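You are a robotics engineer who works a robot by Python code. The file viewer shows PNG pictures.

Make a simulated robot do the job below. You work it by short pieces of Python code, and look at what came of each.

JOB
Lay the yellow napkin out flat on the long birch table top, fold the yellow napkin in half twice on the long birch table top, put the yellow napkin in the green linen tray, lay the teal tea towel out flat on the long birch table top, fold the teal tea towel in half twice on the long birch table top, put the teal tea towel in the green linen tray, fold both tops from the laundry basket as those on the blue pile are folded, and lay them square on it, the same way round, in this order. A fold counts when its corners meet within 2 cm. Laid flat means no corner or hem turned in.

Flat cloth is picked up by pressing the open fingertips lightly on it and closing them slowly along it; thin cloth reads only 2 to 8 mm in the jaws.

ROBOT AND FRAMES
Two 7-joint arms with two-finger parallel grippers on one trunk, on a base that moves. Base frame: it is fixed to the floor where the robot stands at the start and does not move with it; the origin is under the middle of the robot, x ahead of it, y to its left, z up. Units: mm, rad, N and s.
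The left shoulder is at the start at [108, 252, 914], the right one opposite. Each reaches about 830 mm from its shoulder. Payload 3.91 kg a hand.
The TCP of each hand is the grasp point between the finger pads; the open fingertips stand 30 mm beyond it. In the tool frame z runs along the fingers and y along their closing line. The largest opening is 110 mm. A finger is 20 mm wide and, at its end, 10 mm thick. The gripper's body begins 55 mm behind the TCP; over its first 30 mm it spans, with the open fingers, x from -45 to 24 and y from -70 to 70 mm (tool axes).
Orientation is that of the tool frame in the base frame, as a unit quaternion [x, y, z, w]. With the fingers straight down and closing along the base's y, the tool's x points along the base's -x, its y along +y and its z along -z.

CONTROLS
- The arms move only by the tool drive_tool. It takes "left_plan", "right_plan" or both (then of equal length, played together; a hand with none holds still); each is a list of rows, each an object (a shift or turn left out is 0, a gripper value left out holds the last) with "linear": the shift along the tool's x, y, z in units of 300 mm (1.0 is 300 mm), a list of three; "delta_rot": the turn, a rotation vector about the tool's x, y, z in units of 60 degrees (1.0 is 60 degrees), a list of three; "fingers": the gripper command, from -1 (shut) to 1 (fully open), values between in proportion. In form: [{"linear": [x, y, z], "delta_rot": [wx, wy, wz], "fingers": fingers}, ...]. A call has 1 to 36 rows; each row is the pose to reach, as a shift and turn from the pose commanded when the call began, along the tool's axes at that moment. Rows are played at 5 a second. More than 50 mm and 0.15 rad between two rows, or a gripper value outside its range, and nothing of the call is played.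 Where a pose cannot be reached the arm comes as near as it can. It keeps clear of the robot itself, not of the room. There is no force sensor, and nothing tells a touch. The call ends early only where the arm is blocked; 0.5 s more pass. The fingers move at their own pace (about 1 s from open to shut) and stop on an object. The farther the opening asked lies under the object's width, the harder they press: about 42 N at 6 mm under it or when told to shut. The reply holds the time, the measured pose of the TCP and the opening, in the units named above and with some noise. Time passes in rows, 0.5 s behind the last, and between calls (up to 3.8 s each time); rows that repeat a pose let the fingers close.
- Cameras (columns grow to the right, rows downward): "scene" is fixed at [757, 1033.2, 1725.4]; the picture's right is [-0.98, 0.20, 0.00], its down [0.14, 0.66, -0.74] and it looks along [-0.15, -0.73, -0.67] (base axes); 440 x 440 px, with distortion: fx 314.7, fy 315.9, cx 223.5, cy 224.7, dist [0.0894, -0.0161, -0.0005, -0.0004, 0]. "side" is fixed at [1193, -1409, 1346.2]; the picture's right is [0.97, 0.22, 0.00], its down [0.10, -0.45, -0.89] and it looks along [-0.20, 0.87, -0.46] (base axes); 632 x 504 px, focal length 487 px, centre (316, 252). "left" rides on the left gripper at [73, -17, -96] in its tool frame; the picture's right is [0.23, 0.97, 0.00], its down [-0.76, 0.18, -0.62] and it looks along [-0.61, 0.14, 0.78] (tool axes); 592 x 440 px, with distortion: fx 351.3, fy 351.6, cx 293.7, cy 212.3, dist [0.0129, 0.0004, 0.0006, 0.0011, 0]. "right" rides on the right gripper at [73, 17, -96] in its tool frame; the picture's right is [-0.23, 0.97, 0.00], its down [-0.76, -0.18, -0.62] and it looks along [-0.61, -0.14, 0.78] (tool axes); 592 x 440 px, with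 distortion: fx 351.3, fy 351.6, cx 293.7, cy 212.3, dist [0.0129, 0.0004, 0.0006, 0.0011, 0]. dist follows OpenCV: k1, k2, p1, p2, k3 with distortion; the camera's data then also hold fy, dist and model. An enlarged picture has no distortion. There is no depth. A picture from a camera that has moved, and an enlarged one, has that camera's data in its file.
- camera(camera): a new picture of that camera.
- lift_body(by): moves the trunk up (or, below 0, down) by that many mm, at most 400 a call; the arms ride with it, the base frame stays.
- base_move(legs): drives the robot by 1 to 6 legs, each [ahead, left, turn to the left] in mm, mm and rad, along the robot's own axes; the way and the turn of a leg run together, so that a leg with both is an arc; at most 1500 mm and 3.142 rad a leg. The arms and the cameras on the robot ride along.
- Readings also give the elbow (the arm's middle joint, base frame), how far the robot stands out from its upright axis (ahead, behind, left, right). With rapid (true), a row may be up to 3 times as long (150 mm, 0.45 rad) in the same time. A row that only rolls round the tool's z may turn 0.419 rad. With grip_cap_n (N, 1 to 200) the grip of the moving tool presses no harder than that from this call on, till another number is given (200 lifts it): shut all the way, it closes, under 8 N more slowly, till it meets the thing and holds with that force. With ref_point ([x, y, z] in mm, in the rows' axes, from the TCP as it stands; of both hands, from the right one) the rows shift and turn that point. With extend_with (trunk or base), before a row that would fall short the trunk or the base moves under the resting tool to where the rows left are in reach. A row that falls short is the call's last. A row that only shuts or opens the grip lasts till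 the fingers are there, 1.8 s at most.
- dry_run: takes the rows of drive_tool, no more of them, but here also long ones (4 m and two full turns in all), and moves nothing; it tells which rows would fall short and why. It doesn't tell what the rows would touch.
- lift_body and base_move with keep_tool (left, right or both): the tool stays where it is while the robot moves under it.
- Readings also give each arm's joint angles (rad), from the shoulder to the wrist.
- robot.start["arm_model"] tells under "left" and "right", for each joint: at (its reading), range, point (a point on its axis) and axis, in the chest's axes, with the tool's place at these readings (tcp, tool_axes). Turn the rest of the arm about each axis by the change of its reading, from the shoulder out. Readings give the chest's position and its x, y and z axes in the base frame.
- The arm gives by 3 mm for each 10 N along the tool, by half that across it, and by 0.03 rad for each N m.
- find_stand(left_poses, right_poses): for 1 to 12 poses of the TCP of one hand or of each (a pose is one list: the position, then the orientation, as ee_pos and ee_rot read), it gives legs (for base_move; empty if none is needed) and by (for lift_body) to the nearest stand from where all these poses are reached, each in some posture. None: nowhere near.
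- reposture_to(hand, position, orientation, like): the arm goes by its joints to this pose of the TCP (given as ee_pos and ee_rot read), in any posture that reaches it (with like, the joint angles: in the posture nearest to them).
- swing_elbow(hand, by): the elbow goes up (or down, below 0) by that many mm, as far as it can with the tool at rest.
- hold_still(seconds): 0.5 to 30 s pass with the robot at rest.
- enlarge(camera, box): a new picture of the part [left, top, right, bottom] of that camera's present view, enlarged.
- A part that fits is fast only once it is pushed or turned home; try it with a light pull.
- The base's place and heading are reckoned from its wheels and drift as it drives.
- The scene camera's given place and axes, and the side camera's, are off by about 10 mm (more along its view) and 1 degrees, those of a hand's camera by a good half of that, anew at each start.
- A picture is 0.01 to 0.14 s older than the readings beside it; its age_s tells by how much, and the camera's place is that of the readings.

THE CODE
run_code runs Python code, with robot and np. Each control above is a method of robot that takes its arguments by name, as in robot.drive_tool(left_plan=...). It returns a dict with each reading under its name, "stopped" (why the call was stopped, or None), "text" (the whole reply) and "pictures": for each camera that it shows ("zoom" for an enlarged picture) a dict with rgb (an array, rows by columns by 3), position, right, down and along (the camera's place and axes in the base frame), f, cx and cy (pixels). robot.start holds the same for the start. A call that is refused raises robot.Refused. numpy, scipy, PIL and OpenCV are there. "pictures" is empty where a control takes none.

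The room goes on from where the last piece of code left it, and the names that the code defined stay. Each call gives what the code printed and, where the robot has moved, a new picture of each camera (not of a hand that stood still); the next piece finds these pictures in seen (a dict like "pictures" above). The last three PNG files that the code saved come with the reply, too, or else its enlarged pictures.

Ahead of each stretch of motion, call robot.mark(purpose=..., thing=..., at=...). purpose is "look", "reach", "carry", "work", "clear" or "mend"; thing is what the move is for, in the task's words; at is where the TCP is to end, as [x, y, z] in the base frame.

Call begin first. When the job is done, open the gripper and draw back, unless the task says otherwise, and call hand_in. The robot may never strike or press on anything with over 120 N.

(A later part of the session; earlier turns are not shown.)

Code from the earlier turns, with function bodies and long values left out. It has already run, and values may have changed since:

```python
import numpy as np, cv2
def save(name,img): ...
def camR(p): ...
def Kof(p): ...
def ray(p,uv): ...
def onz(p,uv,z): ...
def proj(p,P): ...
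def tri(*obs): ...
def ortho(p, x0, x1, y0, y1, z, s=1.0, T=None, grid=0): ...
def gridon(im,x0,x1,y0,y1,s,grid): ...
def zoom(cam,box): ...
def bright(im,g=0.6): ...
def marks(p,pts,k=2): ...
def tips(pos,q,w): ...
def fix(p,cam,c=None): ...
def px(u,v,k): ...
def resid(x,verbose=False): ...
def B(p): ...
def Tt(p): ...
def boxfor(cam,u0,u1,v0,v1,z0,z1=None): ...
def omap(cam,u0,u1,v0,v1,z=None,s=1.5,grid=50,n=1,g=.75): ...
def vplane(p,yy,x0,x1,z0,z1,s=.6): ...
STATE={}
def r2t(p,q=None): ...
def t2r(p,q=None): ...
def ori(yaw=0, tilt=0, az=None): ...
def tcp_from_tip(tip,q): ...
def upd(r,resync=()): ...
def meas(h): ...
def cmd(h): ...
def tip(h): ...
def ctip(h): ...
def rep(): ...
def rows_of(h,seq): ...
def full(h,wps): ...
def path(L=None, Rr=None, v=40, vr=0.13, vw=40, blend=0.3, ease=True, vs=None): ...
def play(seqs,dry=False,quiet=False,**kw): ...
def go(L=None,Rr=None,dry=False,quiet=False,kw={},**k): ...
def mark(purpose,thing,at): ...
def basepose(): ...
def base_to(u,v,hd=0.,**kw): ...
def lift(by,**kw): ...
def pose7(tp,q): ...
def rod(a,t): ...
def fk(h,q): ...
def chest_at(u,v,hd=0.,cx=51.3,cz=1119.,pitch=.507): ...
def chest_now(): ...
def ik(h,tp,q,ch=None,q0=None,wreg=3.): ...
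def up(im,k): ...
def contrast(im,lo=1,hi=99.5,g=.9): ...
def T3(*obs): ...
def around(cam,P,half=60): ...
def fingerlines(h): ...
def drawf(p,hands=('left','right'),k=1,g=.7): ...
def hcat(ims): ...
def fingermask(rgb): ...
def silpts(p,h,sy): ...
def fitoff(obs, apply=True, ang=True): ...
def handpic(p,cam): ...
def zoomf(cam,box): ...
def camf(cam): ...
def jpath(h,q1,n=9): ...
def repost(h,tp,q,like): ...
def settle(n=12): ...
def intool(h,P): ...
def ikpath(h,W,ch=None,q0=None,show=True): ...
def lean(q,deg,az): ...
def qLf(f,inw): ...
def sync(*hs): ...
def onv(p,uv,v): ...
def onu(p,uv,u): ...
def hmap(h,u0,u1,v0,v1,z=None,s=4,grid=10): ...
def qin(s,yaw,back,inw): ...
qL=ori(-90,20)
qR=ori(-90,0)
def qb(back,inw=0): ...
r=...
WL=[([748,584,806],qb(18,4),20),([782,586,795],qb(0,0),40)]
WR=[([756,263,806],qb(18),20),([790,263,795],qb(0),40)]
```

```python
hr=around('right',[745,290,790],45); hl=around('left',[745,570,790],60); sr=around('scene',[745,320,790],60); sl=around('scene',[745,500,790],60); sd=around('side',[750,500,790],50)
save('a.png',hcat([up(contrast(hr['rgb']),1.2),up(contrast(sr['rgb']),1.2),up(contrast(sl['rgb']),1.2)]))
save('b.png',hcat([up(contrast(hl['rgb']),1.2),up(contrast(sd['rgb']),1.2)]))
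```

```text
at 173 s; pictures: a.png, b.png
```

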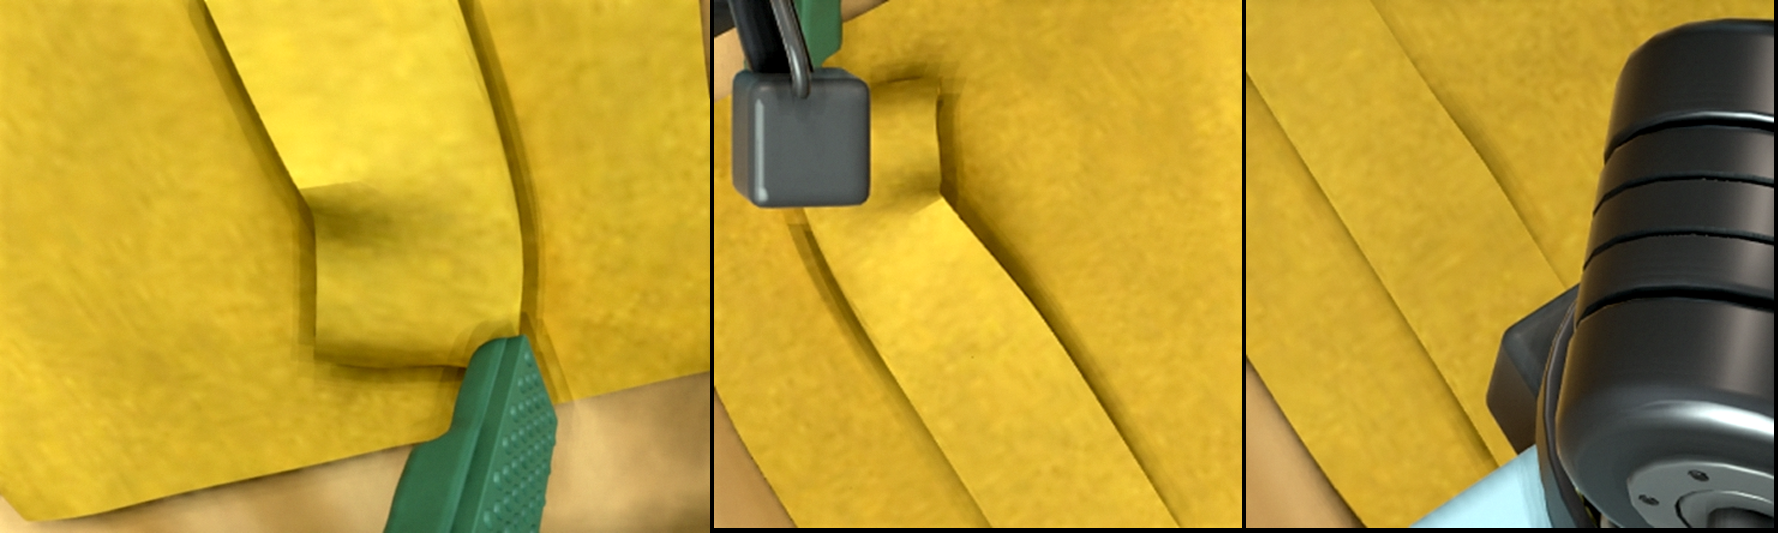

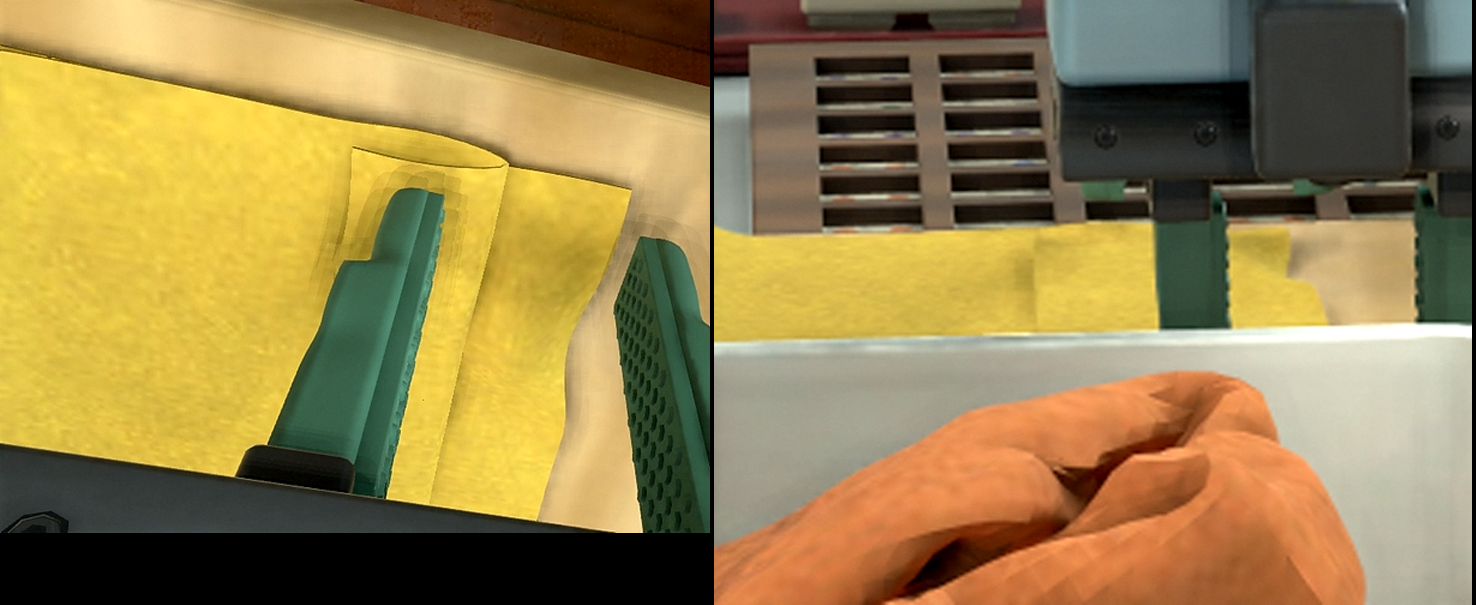

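```python
print('peak',T3((hr,px(301,190,1.2)),(sr,px(944-714,196,1.2))))
print('corner R',T3((hr,px(316,357,1.2)),(sr,px(938-714,82,1.2))))
print('corner L',T3((hl,px(352,147,1.2)),(sd,px(1037-714,227,1.2))),Tt(onz(hl,px(352,147,1.2),786)))
for z in (786,792,798,804): print(z,Tt(onz(hr,px(301,190,1.2),z)).round(1),Tt(onz(sr,px(944-714,196,1.2),z)).round(1))
```

```text
peak (array([745.4, 305.3, 796.8]), array([0.6, 0.6]))
corner R (array([727. , 272.5, 784.1]), array([0.4, 0.4]))
corner L (array([740.6, 596.2, 784.5]), array([1.1, 1.1])) [742.0574398  597.00365942 786.        ]
786 [740.5 302.8 786. ] [741.5 299.7 786. ]
792 [743.6 304.4 792. ] [743.4 302.5 792. ]
798 [746.6 306.1 798. ] [745.3 305.4 798. ]
804 [749.6 307.7 804. ] [747.2 308.2 804. ]
at 173 s; pictures: none, as the robot has not moved
```

```python
sync('left','right')
mark('mend','yellow napkin',[785,305,787])
WR=[([775,275,815],qb(0),20),([718,305,812],qb(0),0),([718,305,786.5],qb(0),0),([786,305,786.5],qb(0),0)]
WL=[([782,590,830],None,20),([782,600,870],None,0),(None,),(None,)]
go(WL,WR,vs=[25,25,12,12],blend=0.05)
save('a.png',omap('scene',600,860,220,640,z=784,s=1.8))
save('b.png',up(contrast(around('right',tip('right'),70)['rgb']),1.2))
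```

```text
l tip [781.1 599.3 867.6] err [-0.8 -0.9 -2.4] 0.007 w 0.0 j [ 1.85  0.8  -1.8   1.6   1.52 -1.3  -0.77] el [ 556.  791. 1173.]
r tip [786.  305.4 785.4] err [-0.   0.4 -1.1] 0.002 w 0.0 j [ 1.75  0.08 -1.94  1.16 -1.58  1.15 -0.46] el [ 633.   69. 1131.]
at 176 s; pictures: scene, right, left, side, a.png, b.png
```

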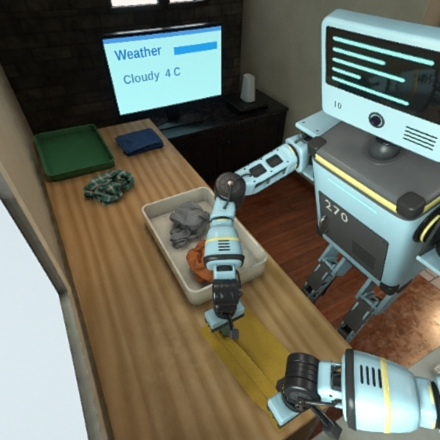

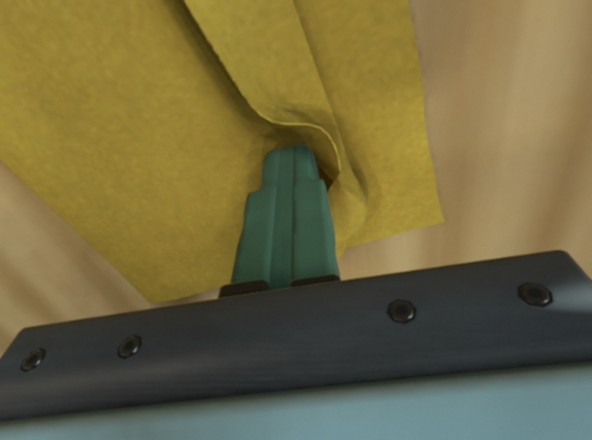

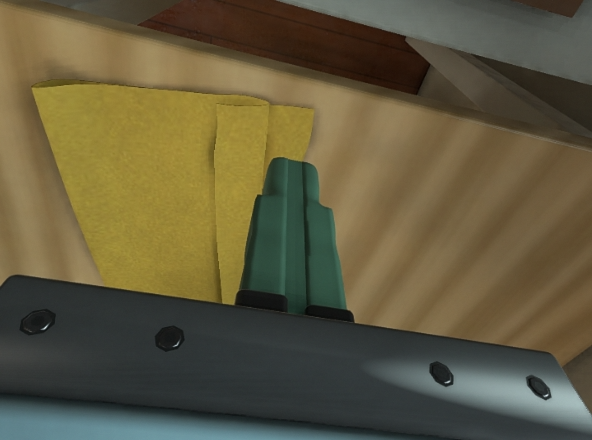

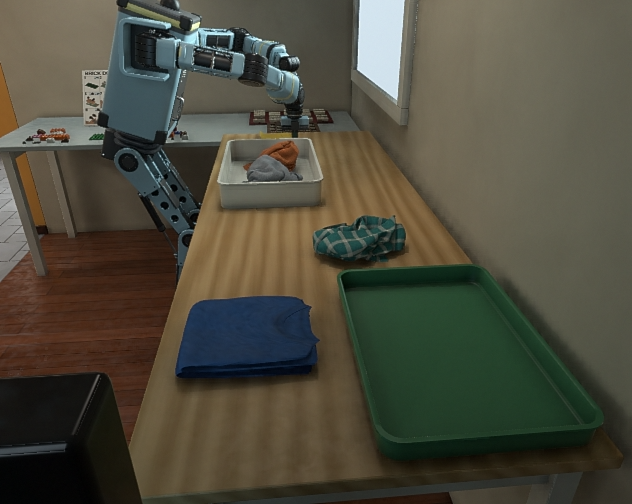

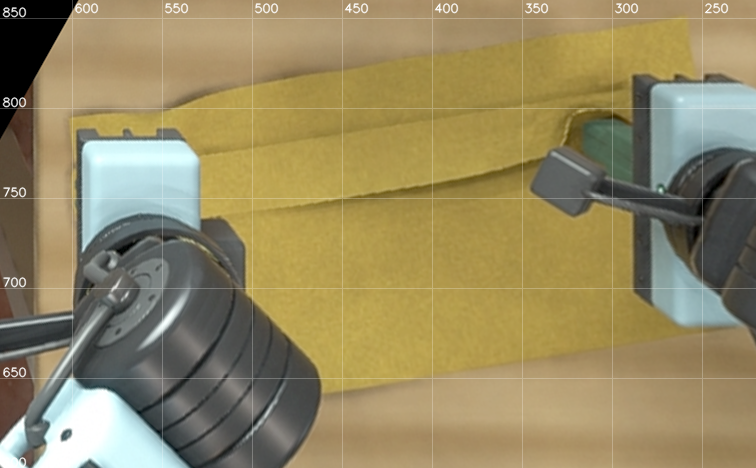

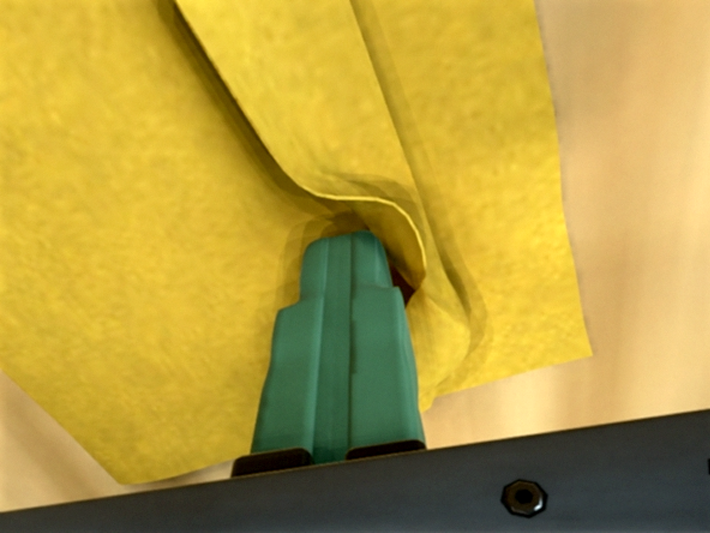

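```python
qpin=ori(-45,30)
WL=[([715,430,850],qpin,0),([708,390,800],qpin,0),([708,388,784.5],qpin,0)]
mark('mend','yellow napkin',[708,388,785])
r=go(WL,dry=True,vs=[35,25,10],blend=.1)
if 'every row' in r['text']:
    go(WL,vs=[35,25,10],blend=.1)
    go(Rr=[([812,300,787.5],),([826,285,787.5],),([832,262,787.5],)],v=12,blend=.1)
    save('a.png',omap('scene',600,880,200,640,z=784,s=1.8))
    save('b.png',up(contrast(around('right',tip('right')+[-10,30,0],80)['rgb']),1.2))
```

```text
dry 13 rows: every row is in reach
l tip [707.4 387.7 786.2] err [-0.5 -0.2  1.7] 0.004 w 0.0 j [ 1.46  0.65 -1.73  1.96  0.68 -0.91  0.78] el [ 554.  751. 1068.]
r tip [785.8 305.3 785.9] err [-0.3  0.3 -0.6] 0.004 w 0.0 j [ 1.77  0.08 -1.97  1.16 -1.55  1.13 -0.46] el [ 634.   68. 1134.]
l tip [707.5 387.7 786.2] err [-0.5 -0.2  1.7] 0.004 w 0.0 j [ 1.46  0.65 -1.73  1.96  0.68 -0.91  0.78] el [ 554.  751. 1068.]
r tip [831.7 263.7 787.4] err [-0.4  1.8 -0.1] 0.004 w 0.0 j [ 1.75  0.11 -1.94  1.   -1.51  1.16 -0.66] el [ 634.   58. 1128.]
at 181 s; pictures: scene, right, left, side, a.png, b.png
```

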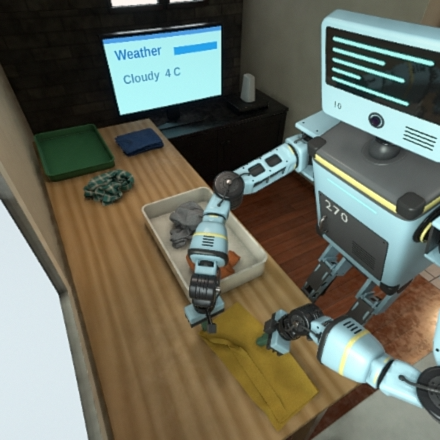

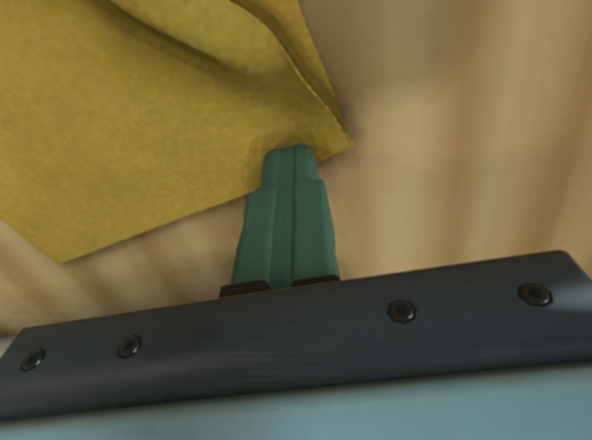

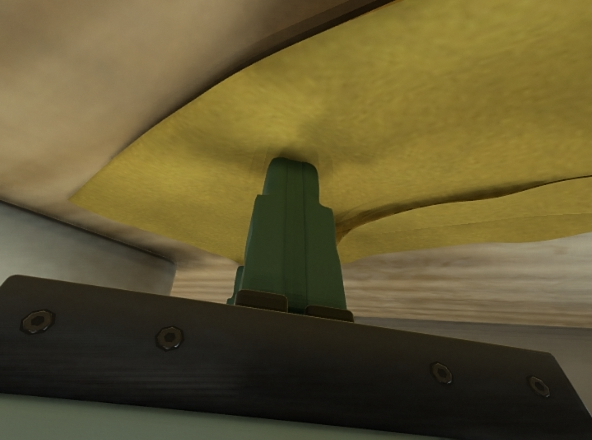

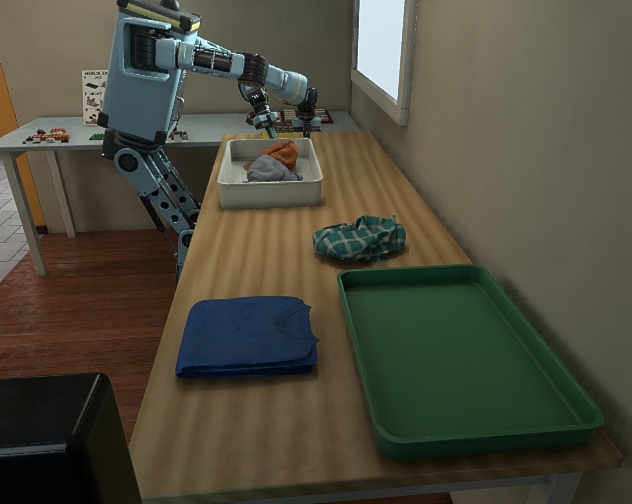

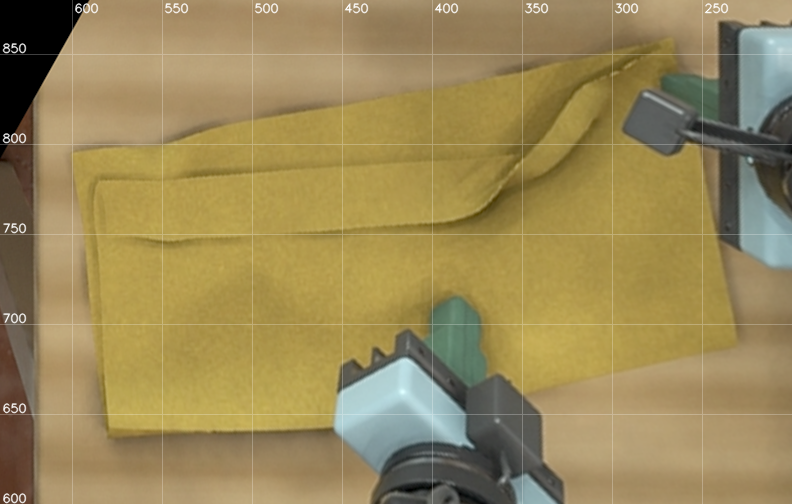

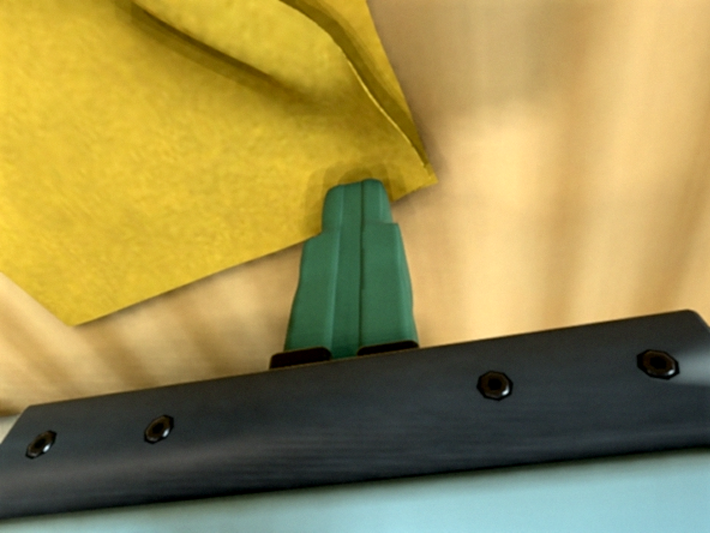

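```python
qpr=ori(-90,-18); qpl=ori(-45,22)
go(Rr=[([822,282,795],qpr),([822,283,782.5],qpr)],vs=[12,8],blend=0)
WL=[([715,380,794],qpl),([765,352,791],qpl),([795,358,791],qpl),([799,400,791],qpl),([795,480,791],qpl)]
r=go(WL,dry=True,v=14,blend=.1)
if 'every row' in r['text']:
    go(WL,v=14,blend=.1)
    save('a.png',omap('scene',600,880,200,640,z=784,s=1.8))
```

```text
l tip [707.5 387.6 786.2] err [-0.5 -0.3  1.7] 0.004 w 0.0 j [ 1.46  0.65 -1.73  1.96  0.68 -0.91  0.78] el [ 554.  751. 1068.]
r tip [821.1 282.9 785. ] err [-1.  -0.3  2.5] 0.007 w 0.0 j [ 1.67  0.27 -1.8   1.13 -1.44  0.95 -0.77] el [ 625.    7. 1107.]
dry 18 rows: every row is in reach
l tip [793.8 478.4 792.2] err [-1.1 -1.6  1.2] 0.007 w 0.0 j [ 1.59  0.71 -1.72  1.65  1.17 -0.87  0.27] el [ 560.  766. 1102.]
r tip [821.3 282.9 785. ] err [-0.8 -0.2  2.5] 0.007 w 0.0 j [ 1.67  0.27 -1.8   1.13 -1.44  0.95 -0.77] el [ 625.    7. 1107.]
at 186 s; pictures: scene, right, left, side, a.png
```

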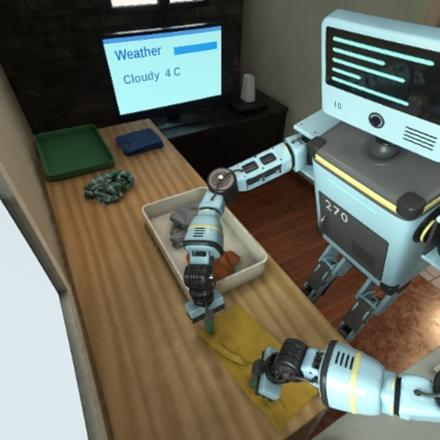

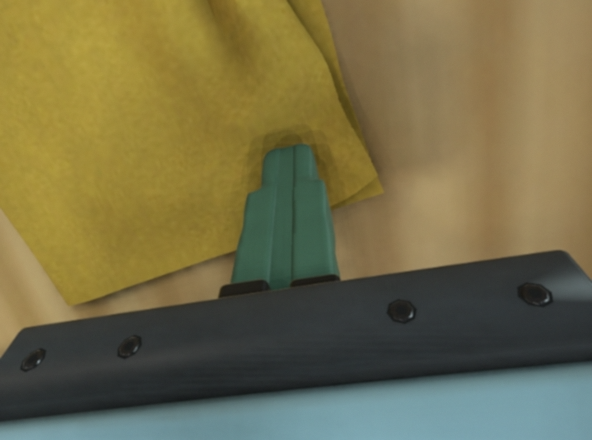

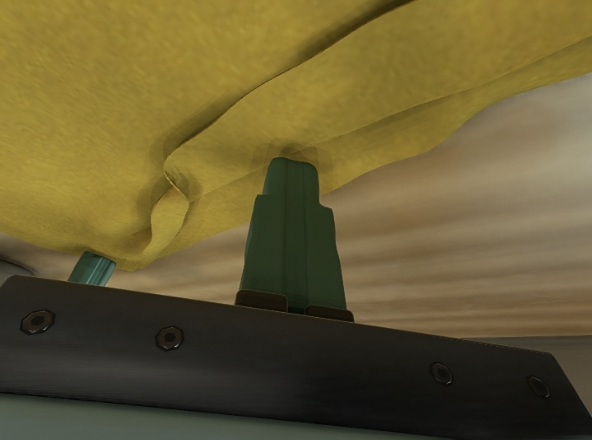

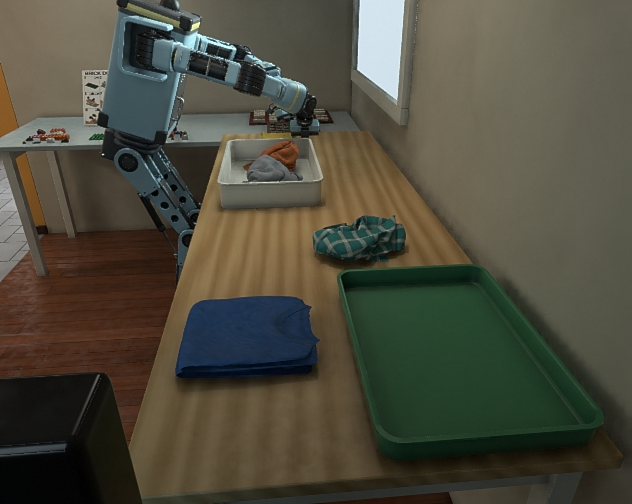

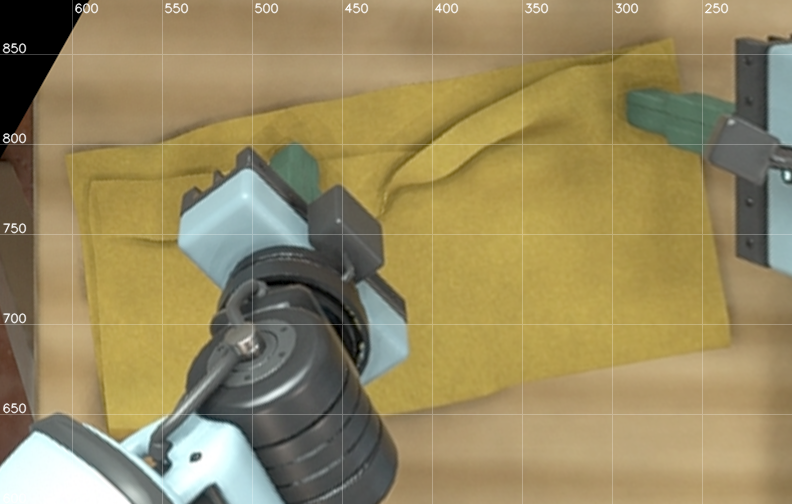

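```python
qpr=ori(40,30); qpl=ori(-90,8)
WR=[([815,283,815],ori(-80,-10)),([715,325,825],ori(10,22)),([700,335,795],qpr),([700,335,784.5],qpr)]
WL=[([790,475,820],ori(-55,18)),([760,420,822],qpl),([757,408,800],qpl),([757,408,787],qpl)]
r=go(WL,WR,dry=True,vs=[30,30,20,10],blend=.1)
if 'every row' in r['text']:
    go(WL,WR,vs=[30,30,20,10],blend=.1)
    go(L=[([790,440,787],),([815,470,787.5],)],v=13,blend=.1)
    save('a.png',omap('scene',600,880,200,640,z=784,s=1.8))
    save('b.png',hmap('left',680,860,400,620,z=785,s=3,grid=50))
```

```text
dry 21 rows: every row is in reach
l tip [756.1 406.1 788. ] err [-0.8 -1.9  1. ] 0.003 w 0.0 j [ 1.66  0.44 -1.78  1.5   1.42 -1.12 -0.48] el [ 607.  686. 1116.]
r tip [699.2 336.7 786.4] err [-0.9  1.7  1.8] 0.005 w 0.0 j [ 1.85  0.23 -2.21  1.87 -2.52  0.81 -1.66] el [ 632.   14. 1156.]
l tip [815.  468.9 788.5] err [ 0.2 -1.   1. ] 0.005 w 0.0 j [ 1.66  0.47 -1.74  1.28  1.53 -1.13 -0.76] el [ 600.  695. 1111.]
r tip [699.4 336.7 786.4] err [-0.8  1.6  1.8] 0.007 w 0.0 j [ 1.85  0.23 -2.21  1.87 -2.52  0.82 -1.66] el [ 631.   14. 1157.]
at 192 s; pictures: scene, right, left, side, a.png, b.png
```

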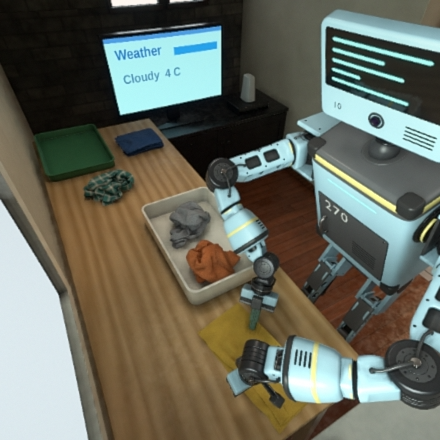

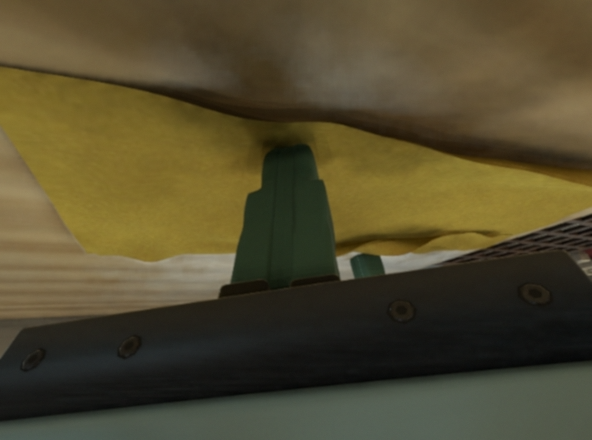

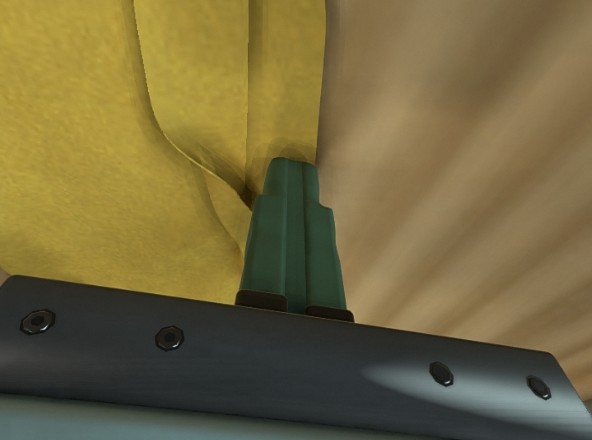

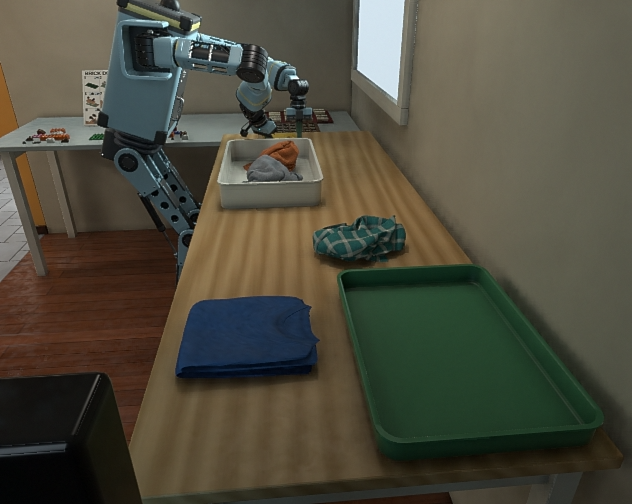

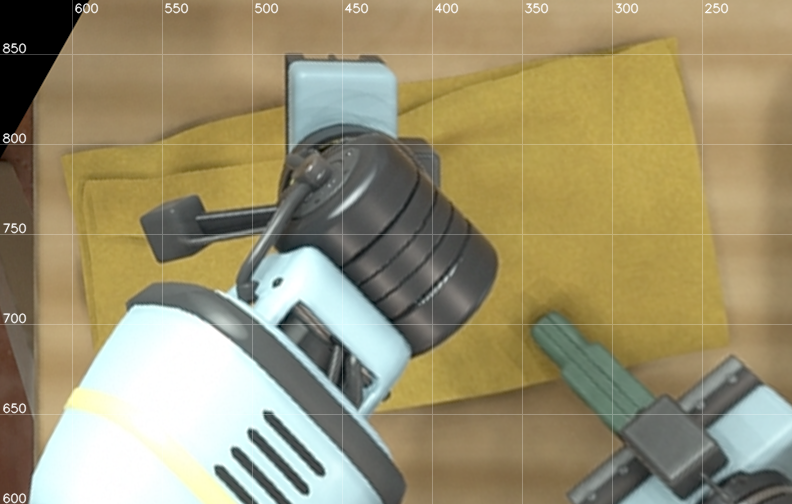

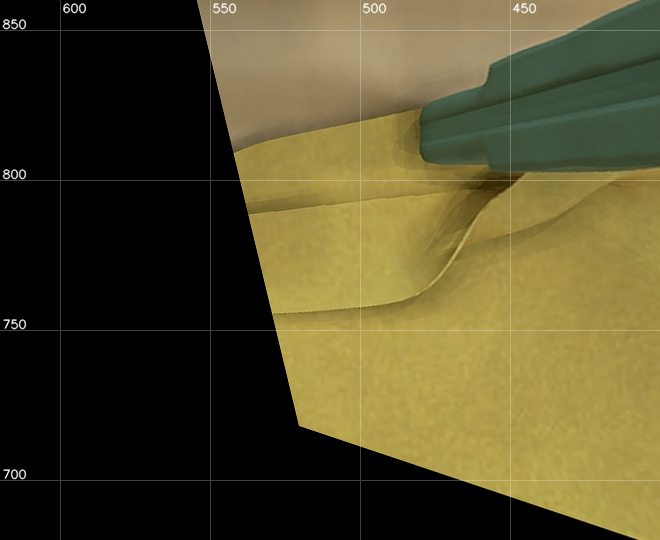

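```python
qpl=ori(-90,0)
go(L=[([805,462,820],qpl),([772,440,818],qpl),([772,442,785],qpl),([773,500,785],qpl),([778,550,785],qpl),([795,585,785.5],qpl)],vs=[25,25,12,14,14,14],blend=.1)
save('a.png',omap('scene',600,880,200,640,z=784,s=1.8))
save('b.png',hmap('left',680,860,420,640,z=785,s=3,grid=50))
```

```text
l tip [794.6 584.8 786.2] err [-0.3 -0.1  0.7] 0.007 w 0.0 j [ 1.72  0.68 -1.84  1.41  1.48 -1.16 -0.81] el [ 570.  761. 1132.]
r tip [699.2 336.7 786.4] err [-1.   1.6  1.8] 0.009 w 0.0 j [ 1.85  0.23 -2.21  1.88 -2.53  0.82 -1.66] el [ 635.   15. 1152.]
at 196 s; pictures: scene, left, side, a.png, b.png
```

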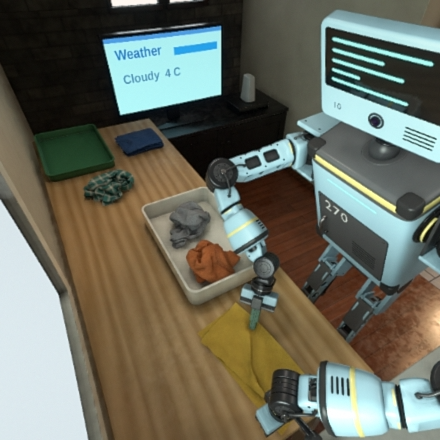

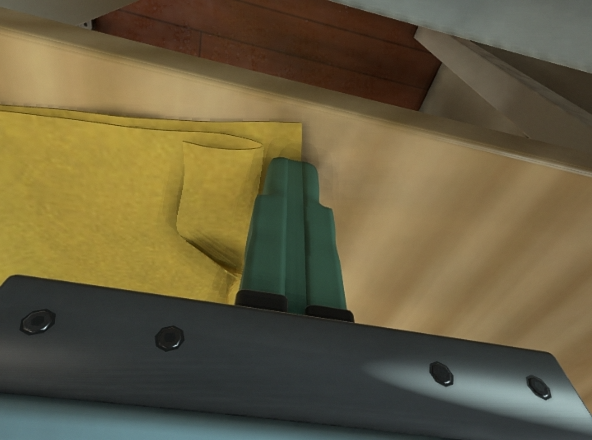

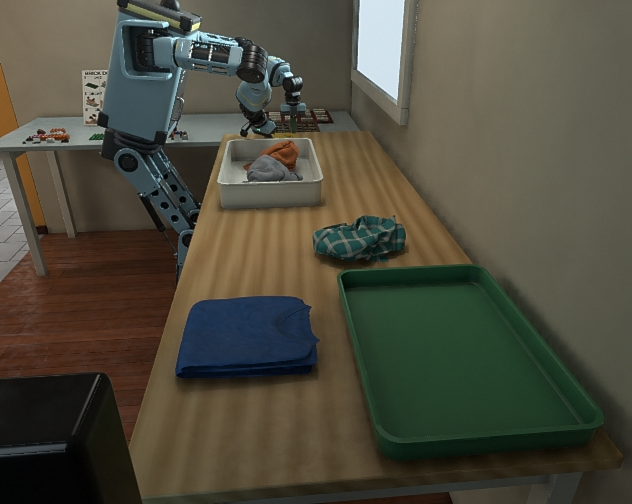

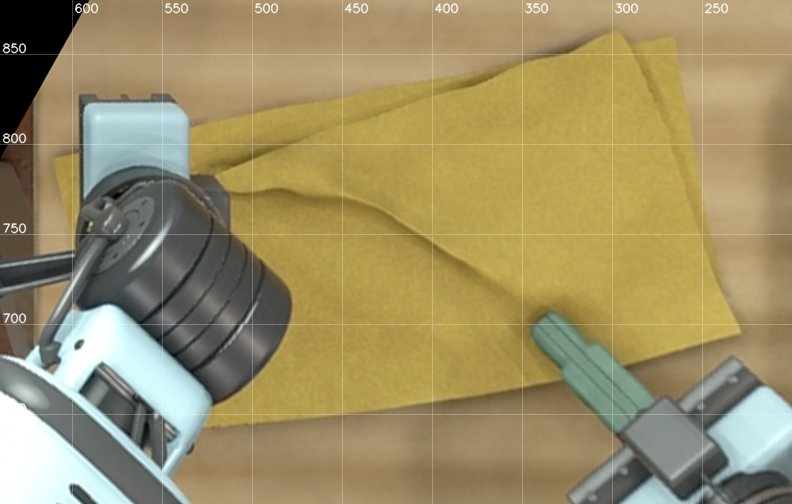

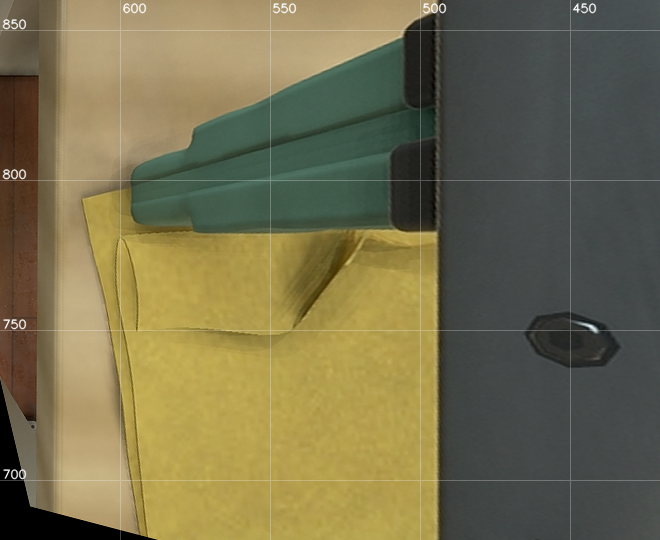

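```python
WR=[([698,345,805],qpr),([690,465,808],qpr),([688,472,795],qpr),([688,472,784.5],qpr)]
WL=[([785,582,820],qpl),([728,556,820],ori(-90,5)),([727,554,800],ori(-90,5)),([727,554,786],ori(-90,5))]
r=go(WL,WR,dry=True,vs=[20,35,15,10],blend=.1)
if 'every row' in r['text']:
    go(WL,WR,vs=[20,35,15,10],blend=.1)
    go(L=[([770,560,785.5],qpl),([788,575,785.5],),([796,596,786],)],v=12,blend=.1)
    save('a.png',omap('scene',600,880,200,640,z=784,s=1.8))
    save('b.png',hmap('left',700,860,480,640,z=785,s=3.5,grid=50))
```

```text
dry 9 rows: every row is in reach
l tip [724.1 552.4 787.7] err [-2.7 -1.5  1.7] 0.005 w 0.0 j [ 1.7   0.8  -1.85  1.72  1.4  -1.1  -0.61] el [ 549.  793. 1132.]
r tip [686.  471.6 785.7] err [-2.2 -0.4  1.1] 0.006 w 0.0 j [ 1.78 -0.14 -2.12  1.55 -2.34  0.88 -1.7 ] el [ 626.  139. 1135.]
l tip [795.7 593.7 785.2] err [-0.4 -2.1 -0.8] 0.007 w 0.0 j [ 1.71  0.7  -1.83  1.4   1.47 -1.15 -0.83] el [ 570.  762. 1134.]
r tip [685.9 471.6 785.7] err [-2.3 -0.4  1.1] 0.007 w 0.0 j [ 1.78 -0.14 -2.12  1.55 -2.34  0.88 -1.7 ] el [ 626.  139. 1135.]
at 201 s; pictures: scene, right, left, side, a.png, b.png
```

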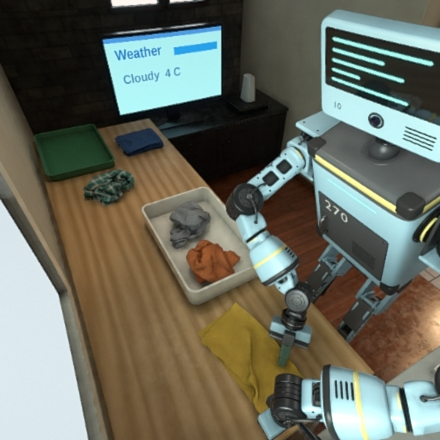

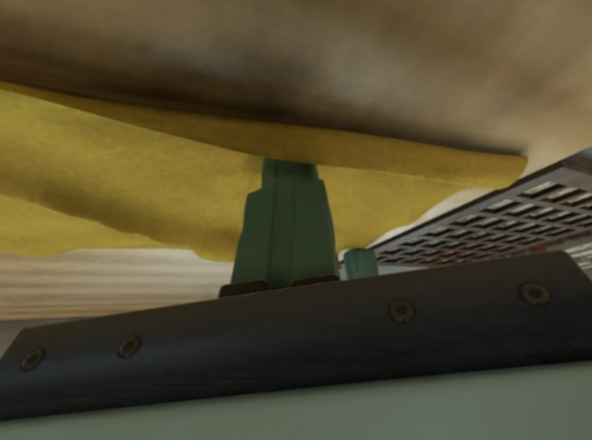

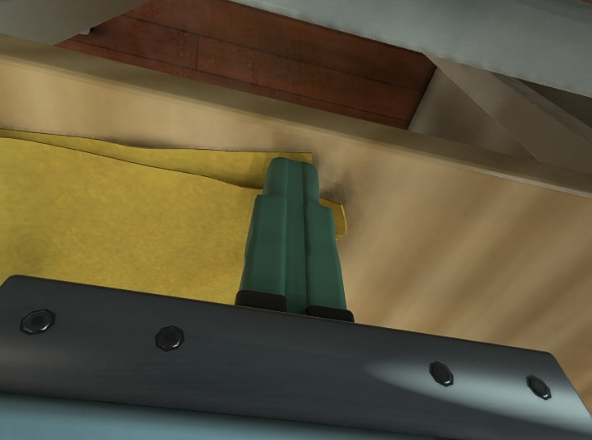

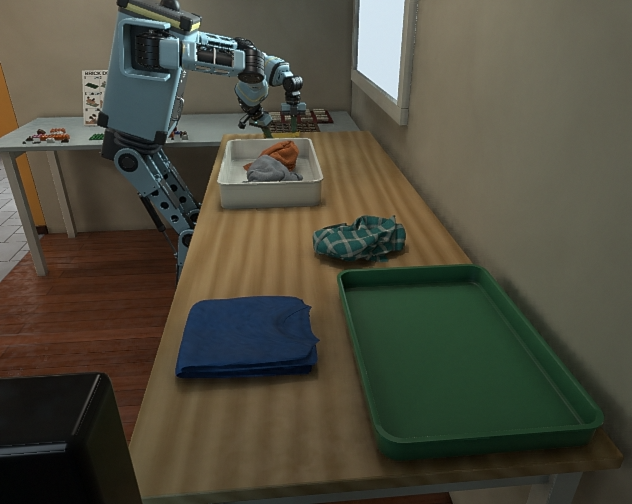

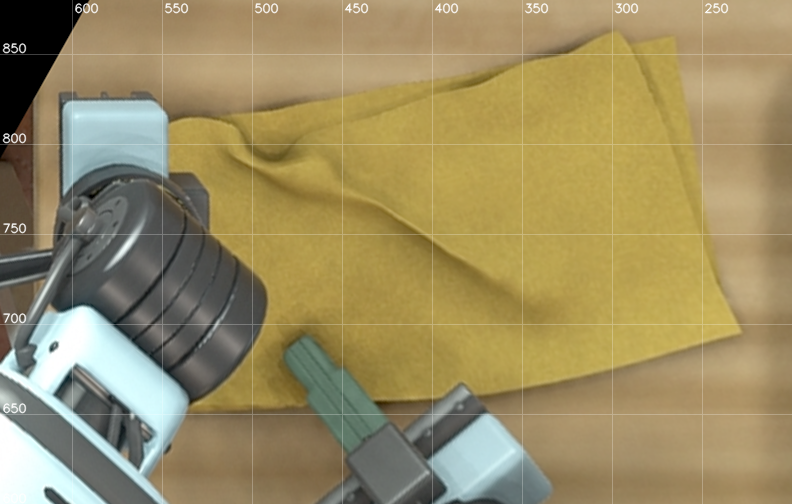

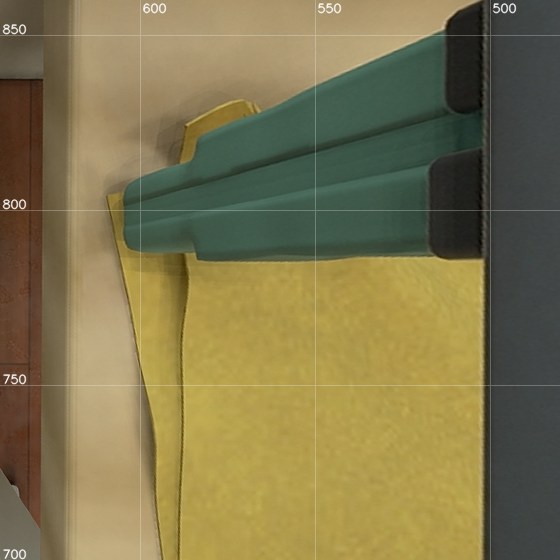

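```python
sync('left')
qv=ori(-90,0)
WL=[([797,590,812],qv),([803,566,812],qv),([803,566,795],qv),([803,566,782],qv)]
WR=[([695,460,815],ori(30,25)),([835,318,825],ori(-20,0)),([838,316,795],ori(-20,0)),([838,316,782],ori(-20,0))]
r=go(WL,WR,dry=True,vs=[20,35,20,10],blend=.1)
if 'every row' in r['text']:
    go(WL,WR,vs=[20,35,20,10],blend=.1)
    go(L=[([792,592,782],)],Rr=[([838,283,782],)],v=8,blend=0)
    go(L=[([792,592,840],)],Rr=[([820,283,850],)],v=25)
    save('a.png',omap('scene',600,880,200,640,z=783,s=1.8))
    save('b.png',hmap('left',700,860,480,640,z=784,s=3.5,grid=50))
```

```text
dry 13 rows: every row is in reach
l tip [803.1 567.8 782.8] err [0.2 1.6 0.8] 0.008 w 0.0 j [ 1.7   0.62 -1.83  1.36  1.47 -1.17 -0.79] el [ 584.  740. 1127.]
r tip [838.1 317.5 782.7] err [-0.1  1.5  0.7] 0.007 w 0.0 j [ 1.68 -0.07 -1.86  0.75 -1.55  1.21 -1.94] el [ 625.  119. 1110.]
l tip [789.8 593.1 782.7] err [-2.1  0.9  0.7] 0.006 w 0.0 j [ 1.71  0.7  -1.86  1.42  1.47 -1.14 -0.8 ] el [ 572.  763. 1134.]
r tip [837.1 283.9 782.5] err [-1.1  0.9  0.5] 0.008 w 0.0 j [ 1.69  0.04 -1.86  0.88 -1.56  1.19 -1.91] el [ 629.   86. 1113.]
l tip [791.1 592.5 839.9] err [-0.8  0.4 -0.1] 0.006 w 0.0 j [ 1.8   0.74 -1.81  1.51  1.5  -1.25 -0.78] el [ 568.  777. 1159.]
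r tip [818.6 284.8 849.9] err [-1.6  1.8 -0.1] 0.007 w 0.0 j [ 1.82  0.14 -1.84  1.15 -1.55  1.28 -1.77] el [ 638.   48. 1159.]
at 207 s; pictures: scene, right, left, side, a.png, b.png
```

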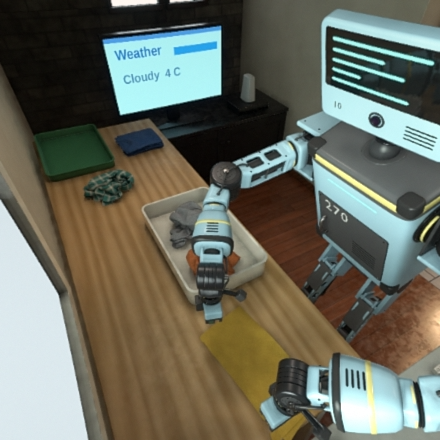

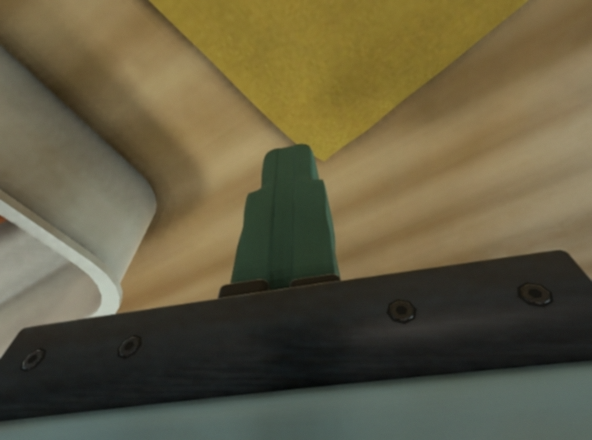

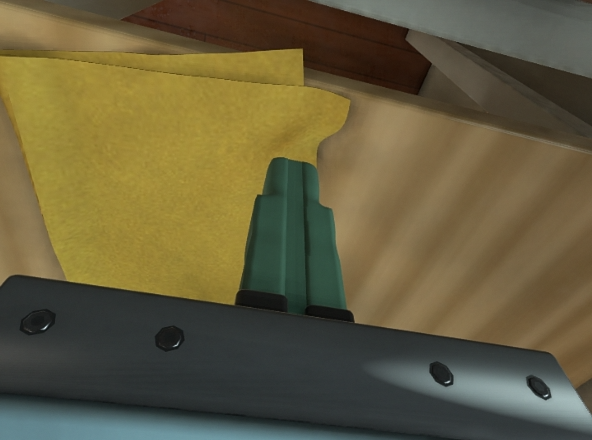

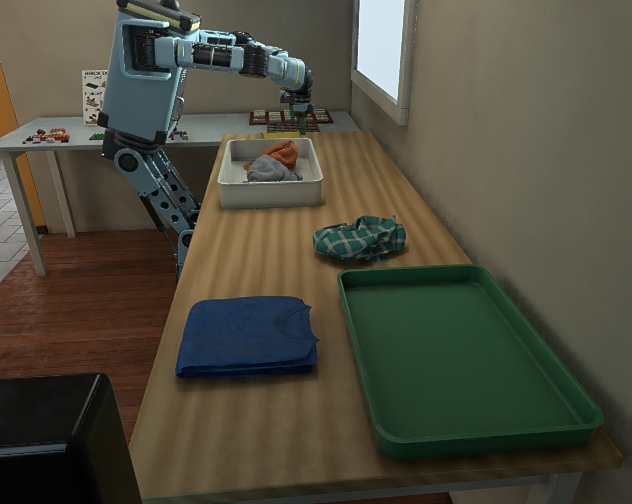

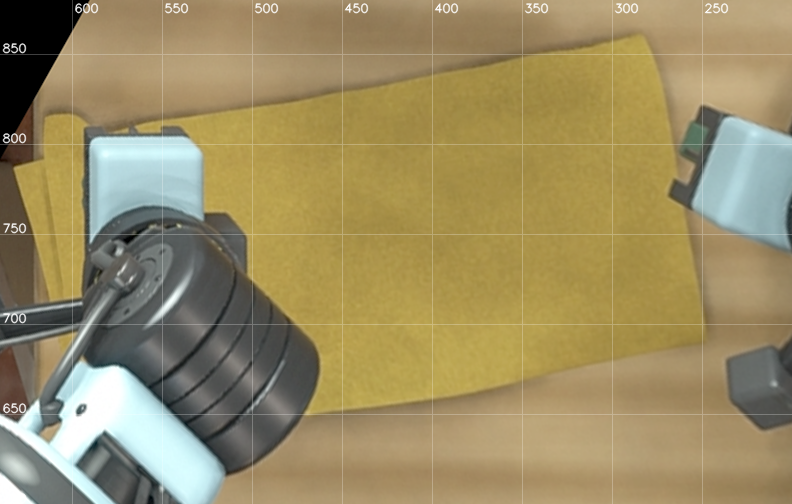

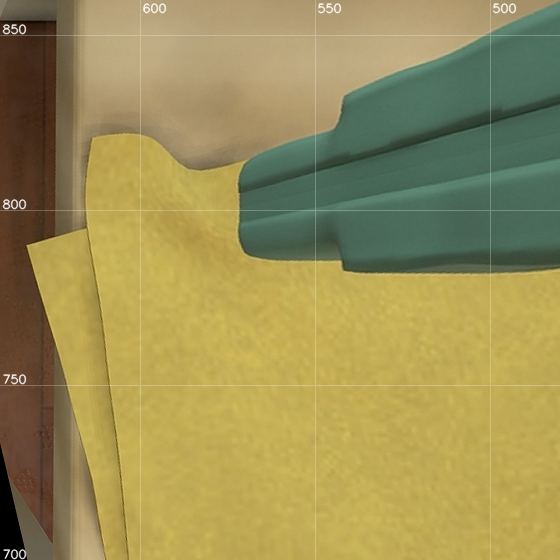

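```python
qr=ori(-20,0)
go(Rr=[([765,305,810],qr),([765,305,781.5],qr),([757,266,781.5],qr),([757,266,830],qr)],vs=[28,12,12,25],blend=0.03)
save('a.png',omap('scene',600,880,180,640,z=783,s=1.8))
save('b.png',hmap('left',660,840,480,630,z=783,s=4,grid=20))
```

```text
l tip [791.4 592.6 840.1] err [-0.5  0.4  0.1] 0.006 w 0.0 j [ 1.8   0.75 -1.81  1.52  1.5  -1.26 -0.78] el [ 563.  779. 1158.]
r tip [756.3 266.2 829.9] err [-0.9  0.2 -0.1] 0.007 w 0.0 j [ 1.84  0.27 -1.9   1.48 -1.63  1.21 -1.55] el [6.340e+02 1.000e+00 1.161e+03]
at 210 s; pictures: scene, right, side, a.png, b.png
```

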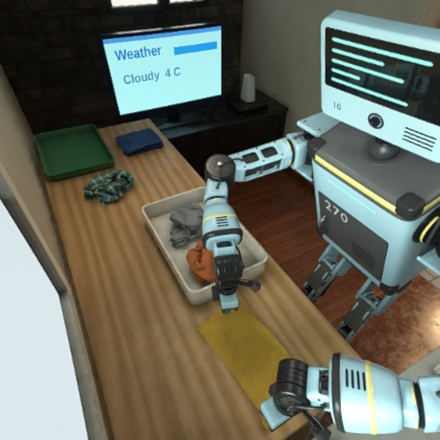

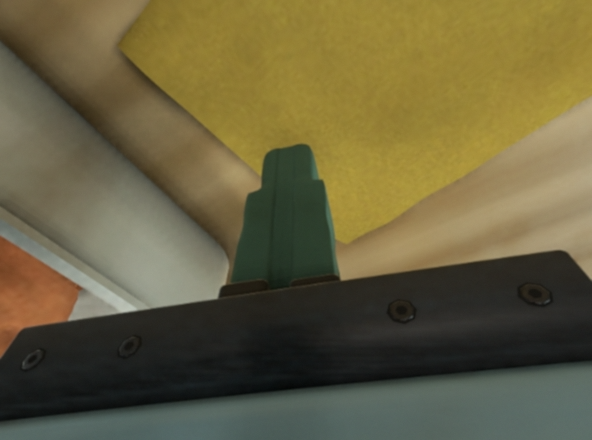

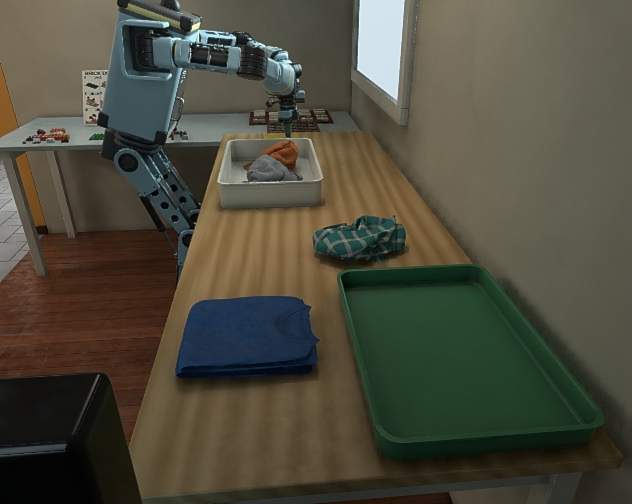

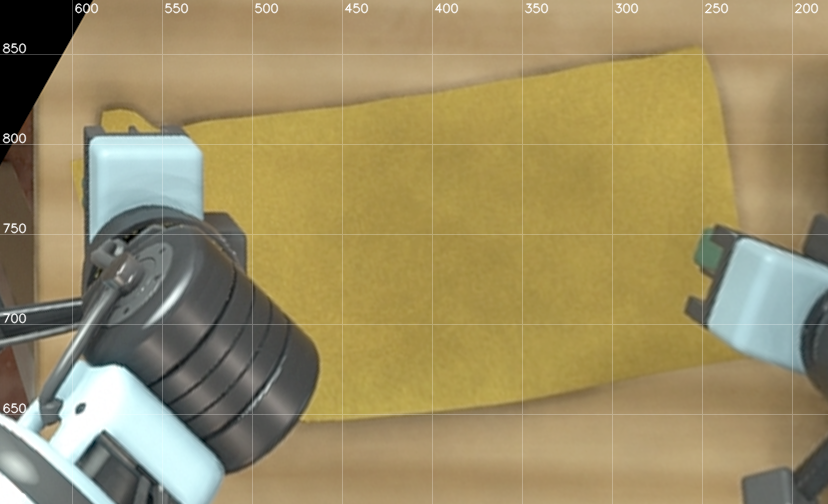

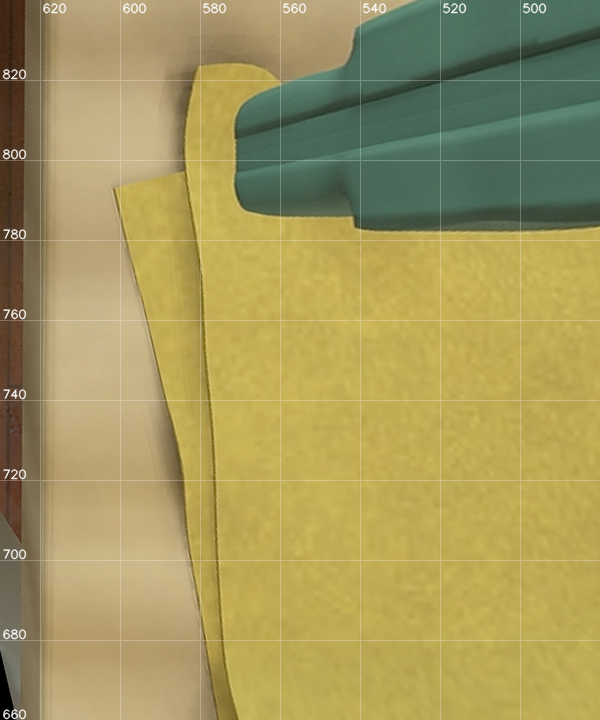

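```python
def two(far,near,z,dz=1.4):
    far=np.array(far,float); near=np.array(near,float); d=far-near; L=np.linalg.norm(d); az=np.degrees(np.arctan2(d[1],d[0]))
    return (np.r_[(far+near)/2,z],lean(ori(az-90),np.degrees(dz/L),az+180),L-10)
F=(783,601.5)
W=[two(F,(737,562),805),two(F,(737,562),779.5),two(F,(723,566.5),779.5),two(F,(708,571),779.5)]
go(L=W,vs=[25,10,6,6],vw=7 if 0 else 20,vr=.1,blend=0) if 0 else None
go(L=W[:2],vs=[25,10],blend=0)
go(L=W[2:],v=4,vw=5,vr=.06,blend=0,ease=False)
go(L=[([760,590,835],ori(-80,0),50)],v=25)
save('b.png',hmap('left',640,840,460,630,z=783,s=3.5,grid=20))
save('a.png',omap('scene',600,880,180,640,z=783,s=1.6))
```

```text
l tip [760.8 584.4 780.3] err [0.8 2.5 0.8] 0.007 w 50.4 j [ 1.69  0.75 -1.83  1.55  1.42 -1.16 -0.02] el [ 559.  777. 1132.]
r tip [756. 266. 830.] err [-1.2 -0.   0. ] 0.008 w 0.0 j [ 1.84  0.27 -1.91  1.48 -1.63  1.21 -1.55] el [ 630.    7. 1157.]
l tip [746.1 588.2 781.4] err [0.7 1.9 1.9] 0.003 w 71.5 j [ 1.72  0.78 -1.87  1.61  1.41 -1.14 -0.3 ] el [ 552.  784. 1137.]
r tip [756.3 266.2 829.8] err [-1.   0.1 -0.2] 0.008 w 0.0 j [ 1.84  0.27 -1.9   1.48 -1.63  1.21 -1.55] el [ 630.    4. 1158.]
l tip [760.1 591.7 836. ] err [0.3 1.7 1. ] 0.009 w 50.1 j [ 1.82  0.81 -1.85  1.65  1.47 -1.23 -0.53] el [ 554.  793. 1164.]
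r tip [756.4 266.2 829.7] err [-0.8  0.2 -0.3] 0.007 w 0.0 j [ 1.84  0.27 -1.9   1.48 -1.63  1.21 -1.55] el [ 630.    4. 1158.]
at 215 s; pictures: scene, left, side, b.png, a.png
```

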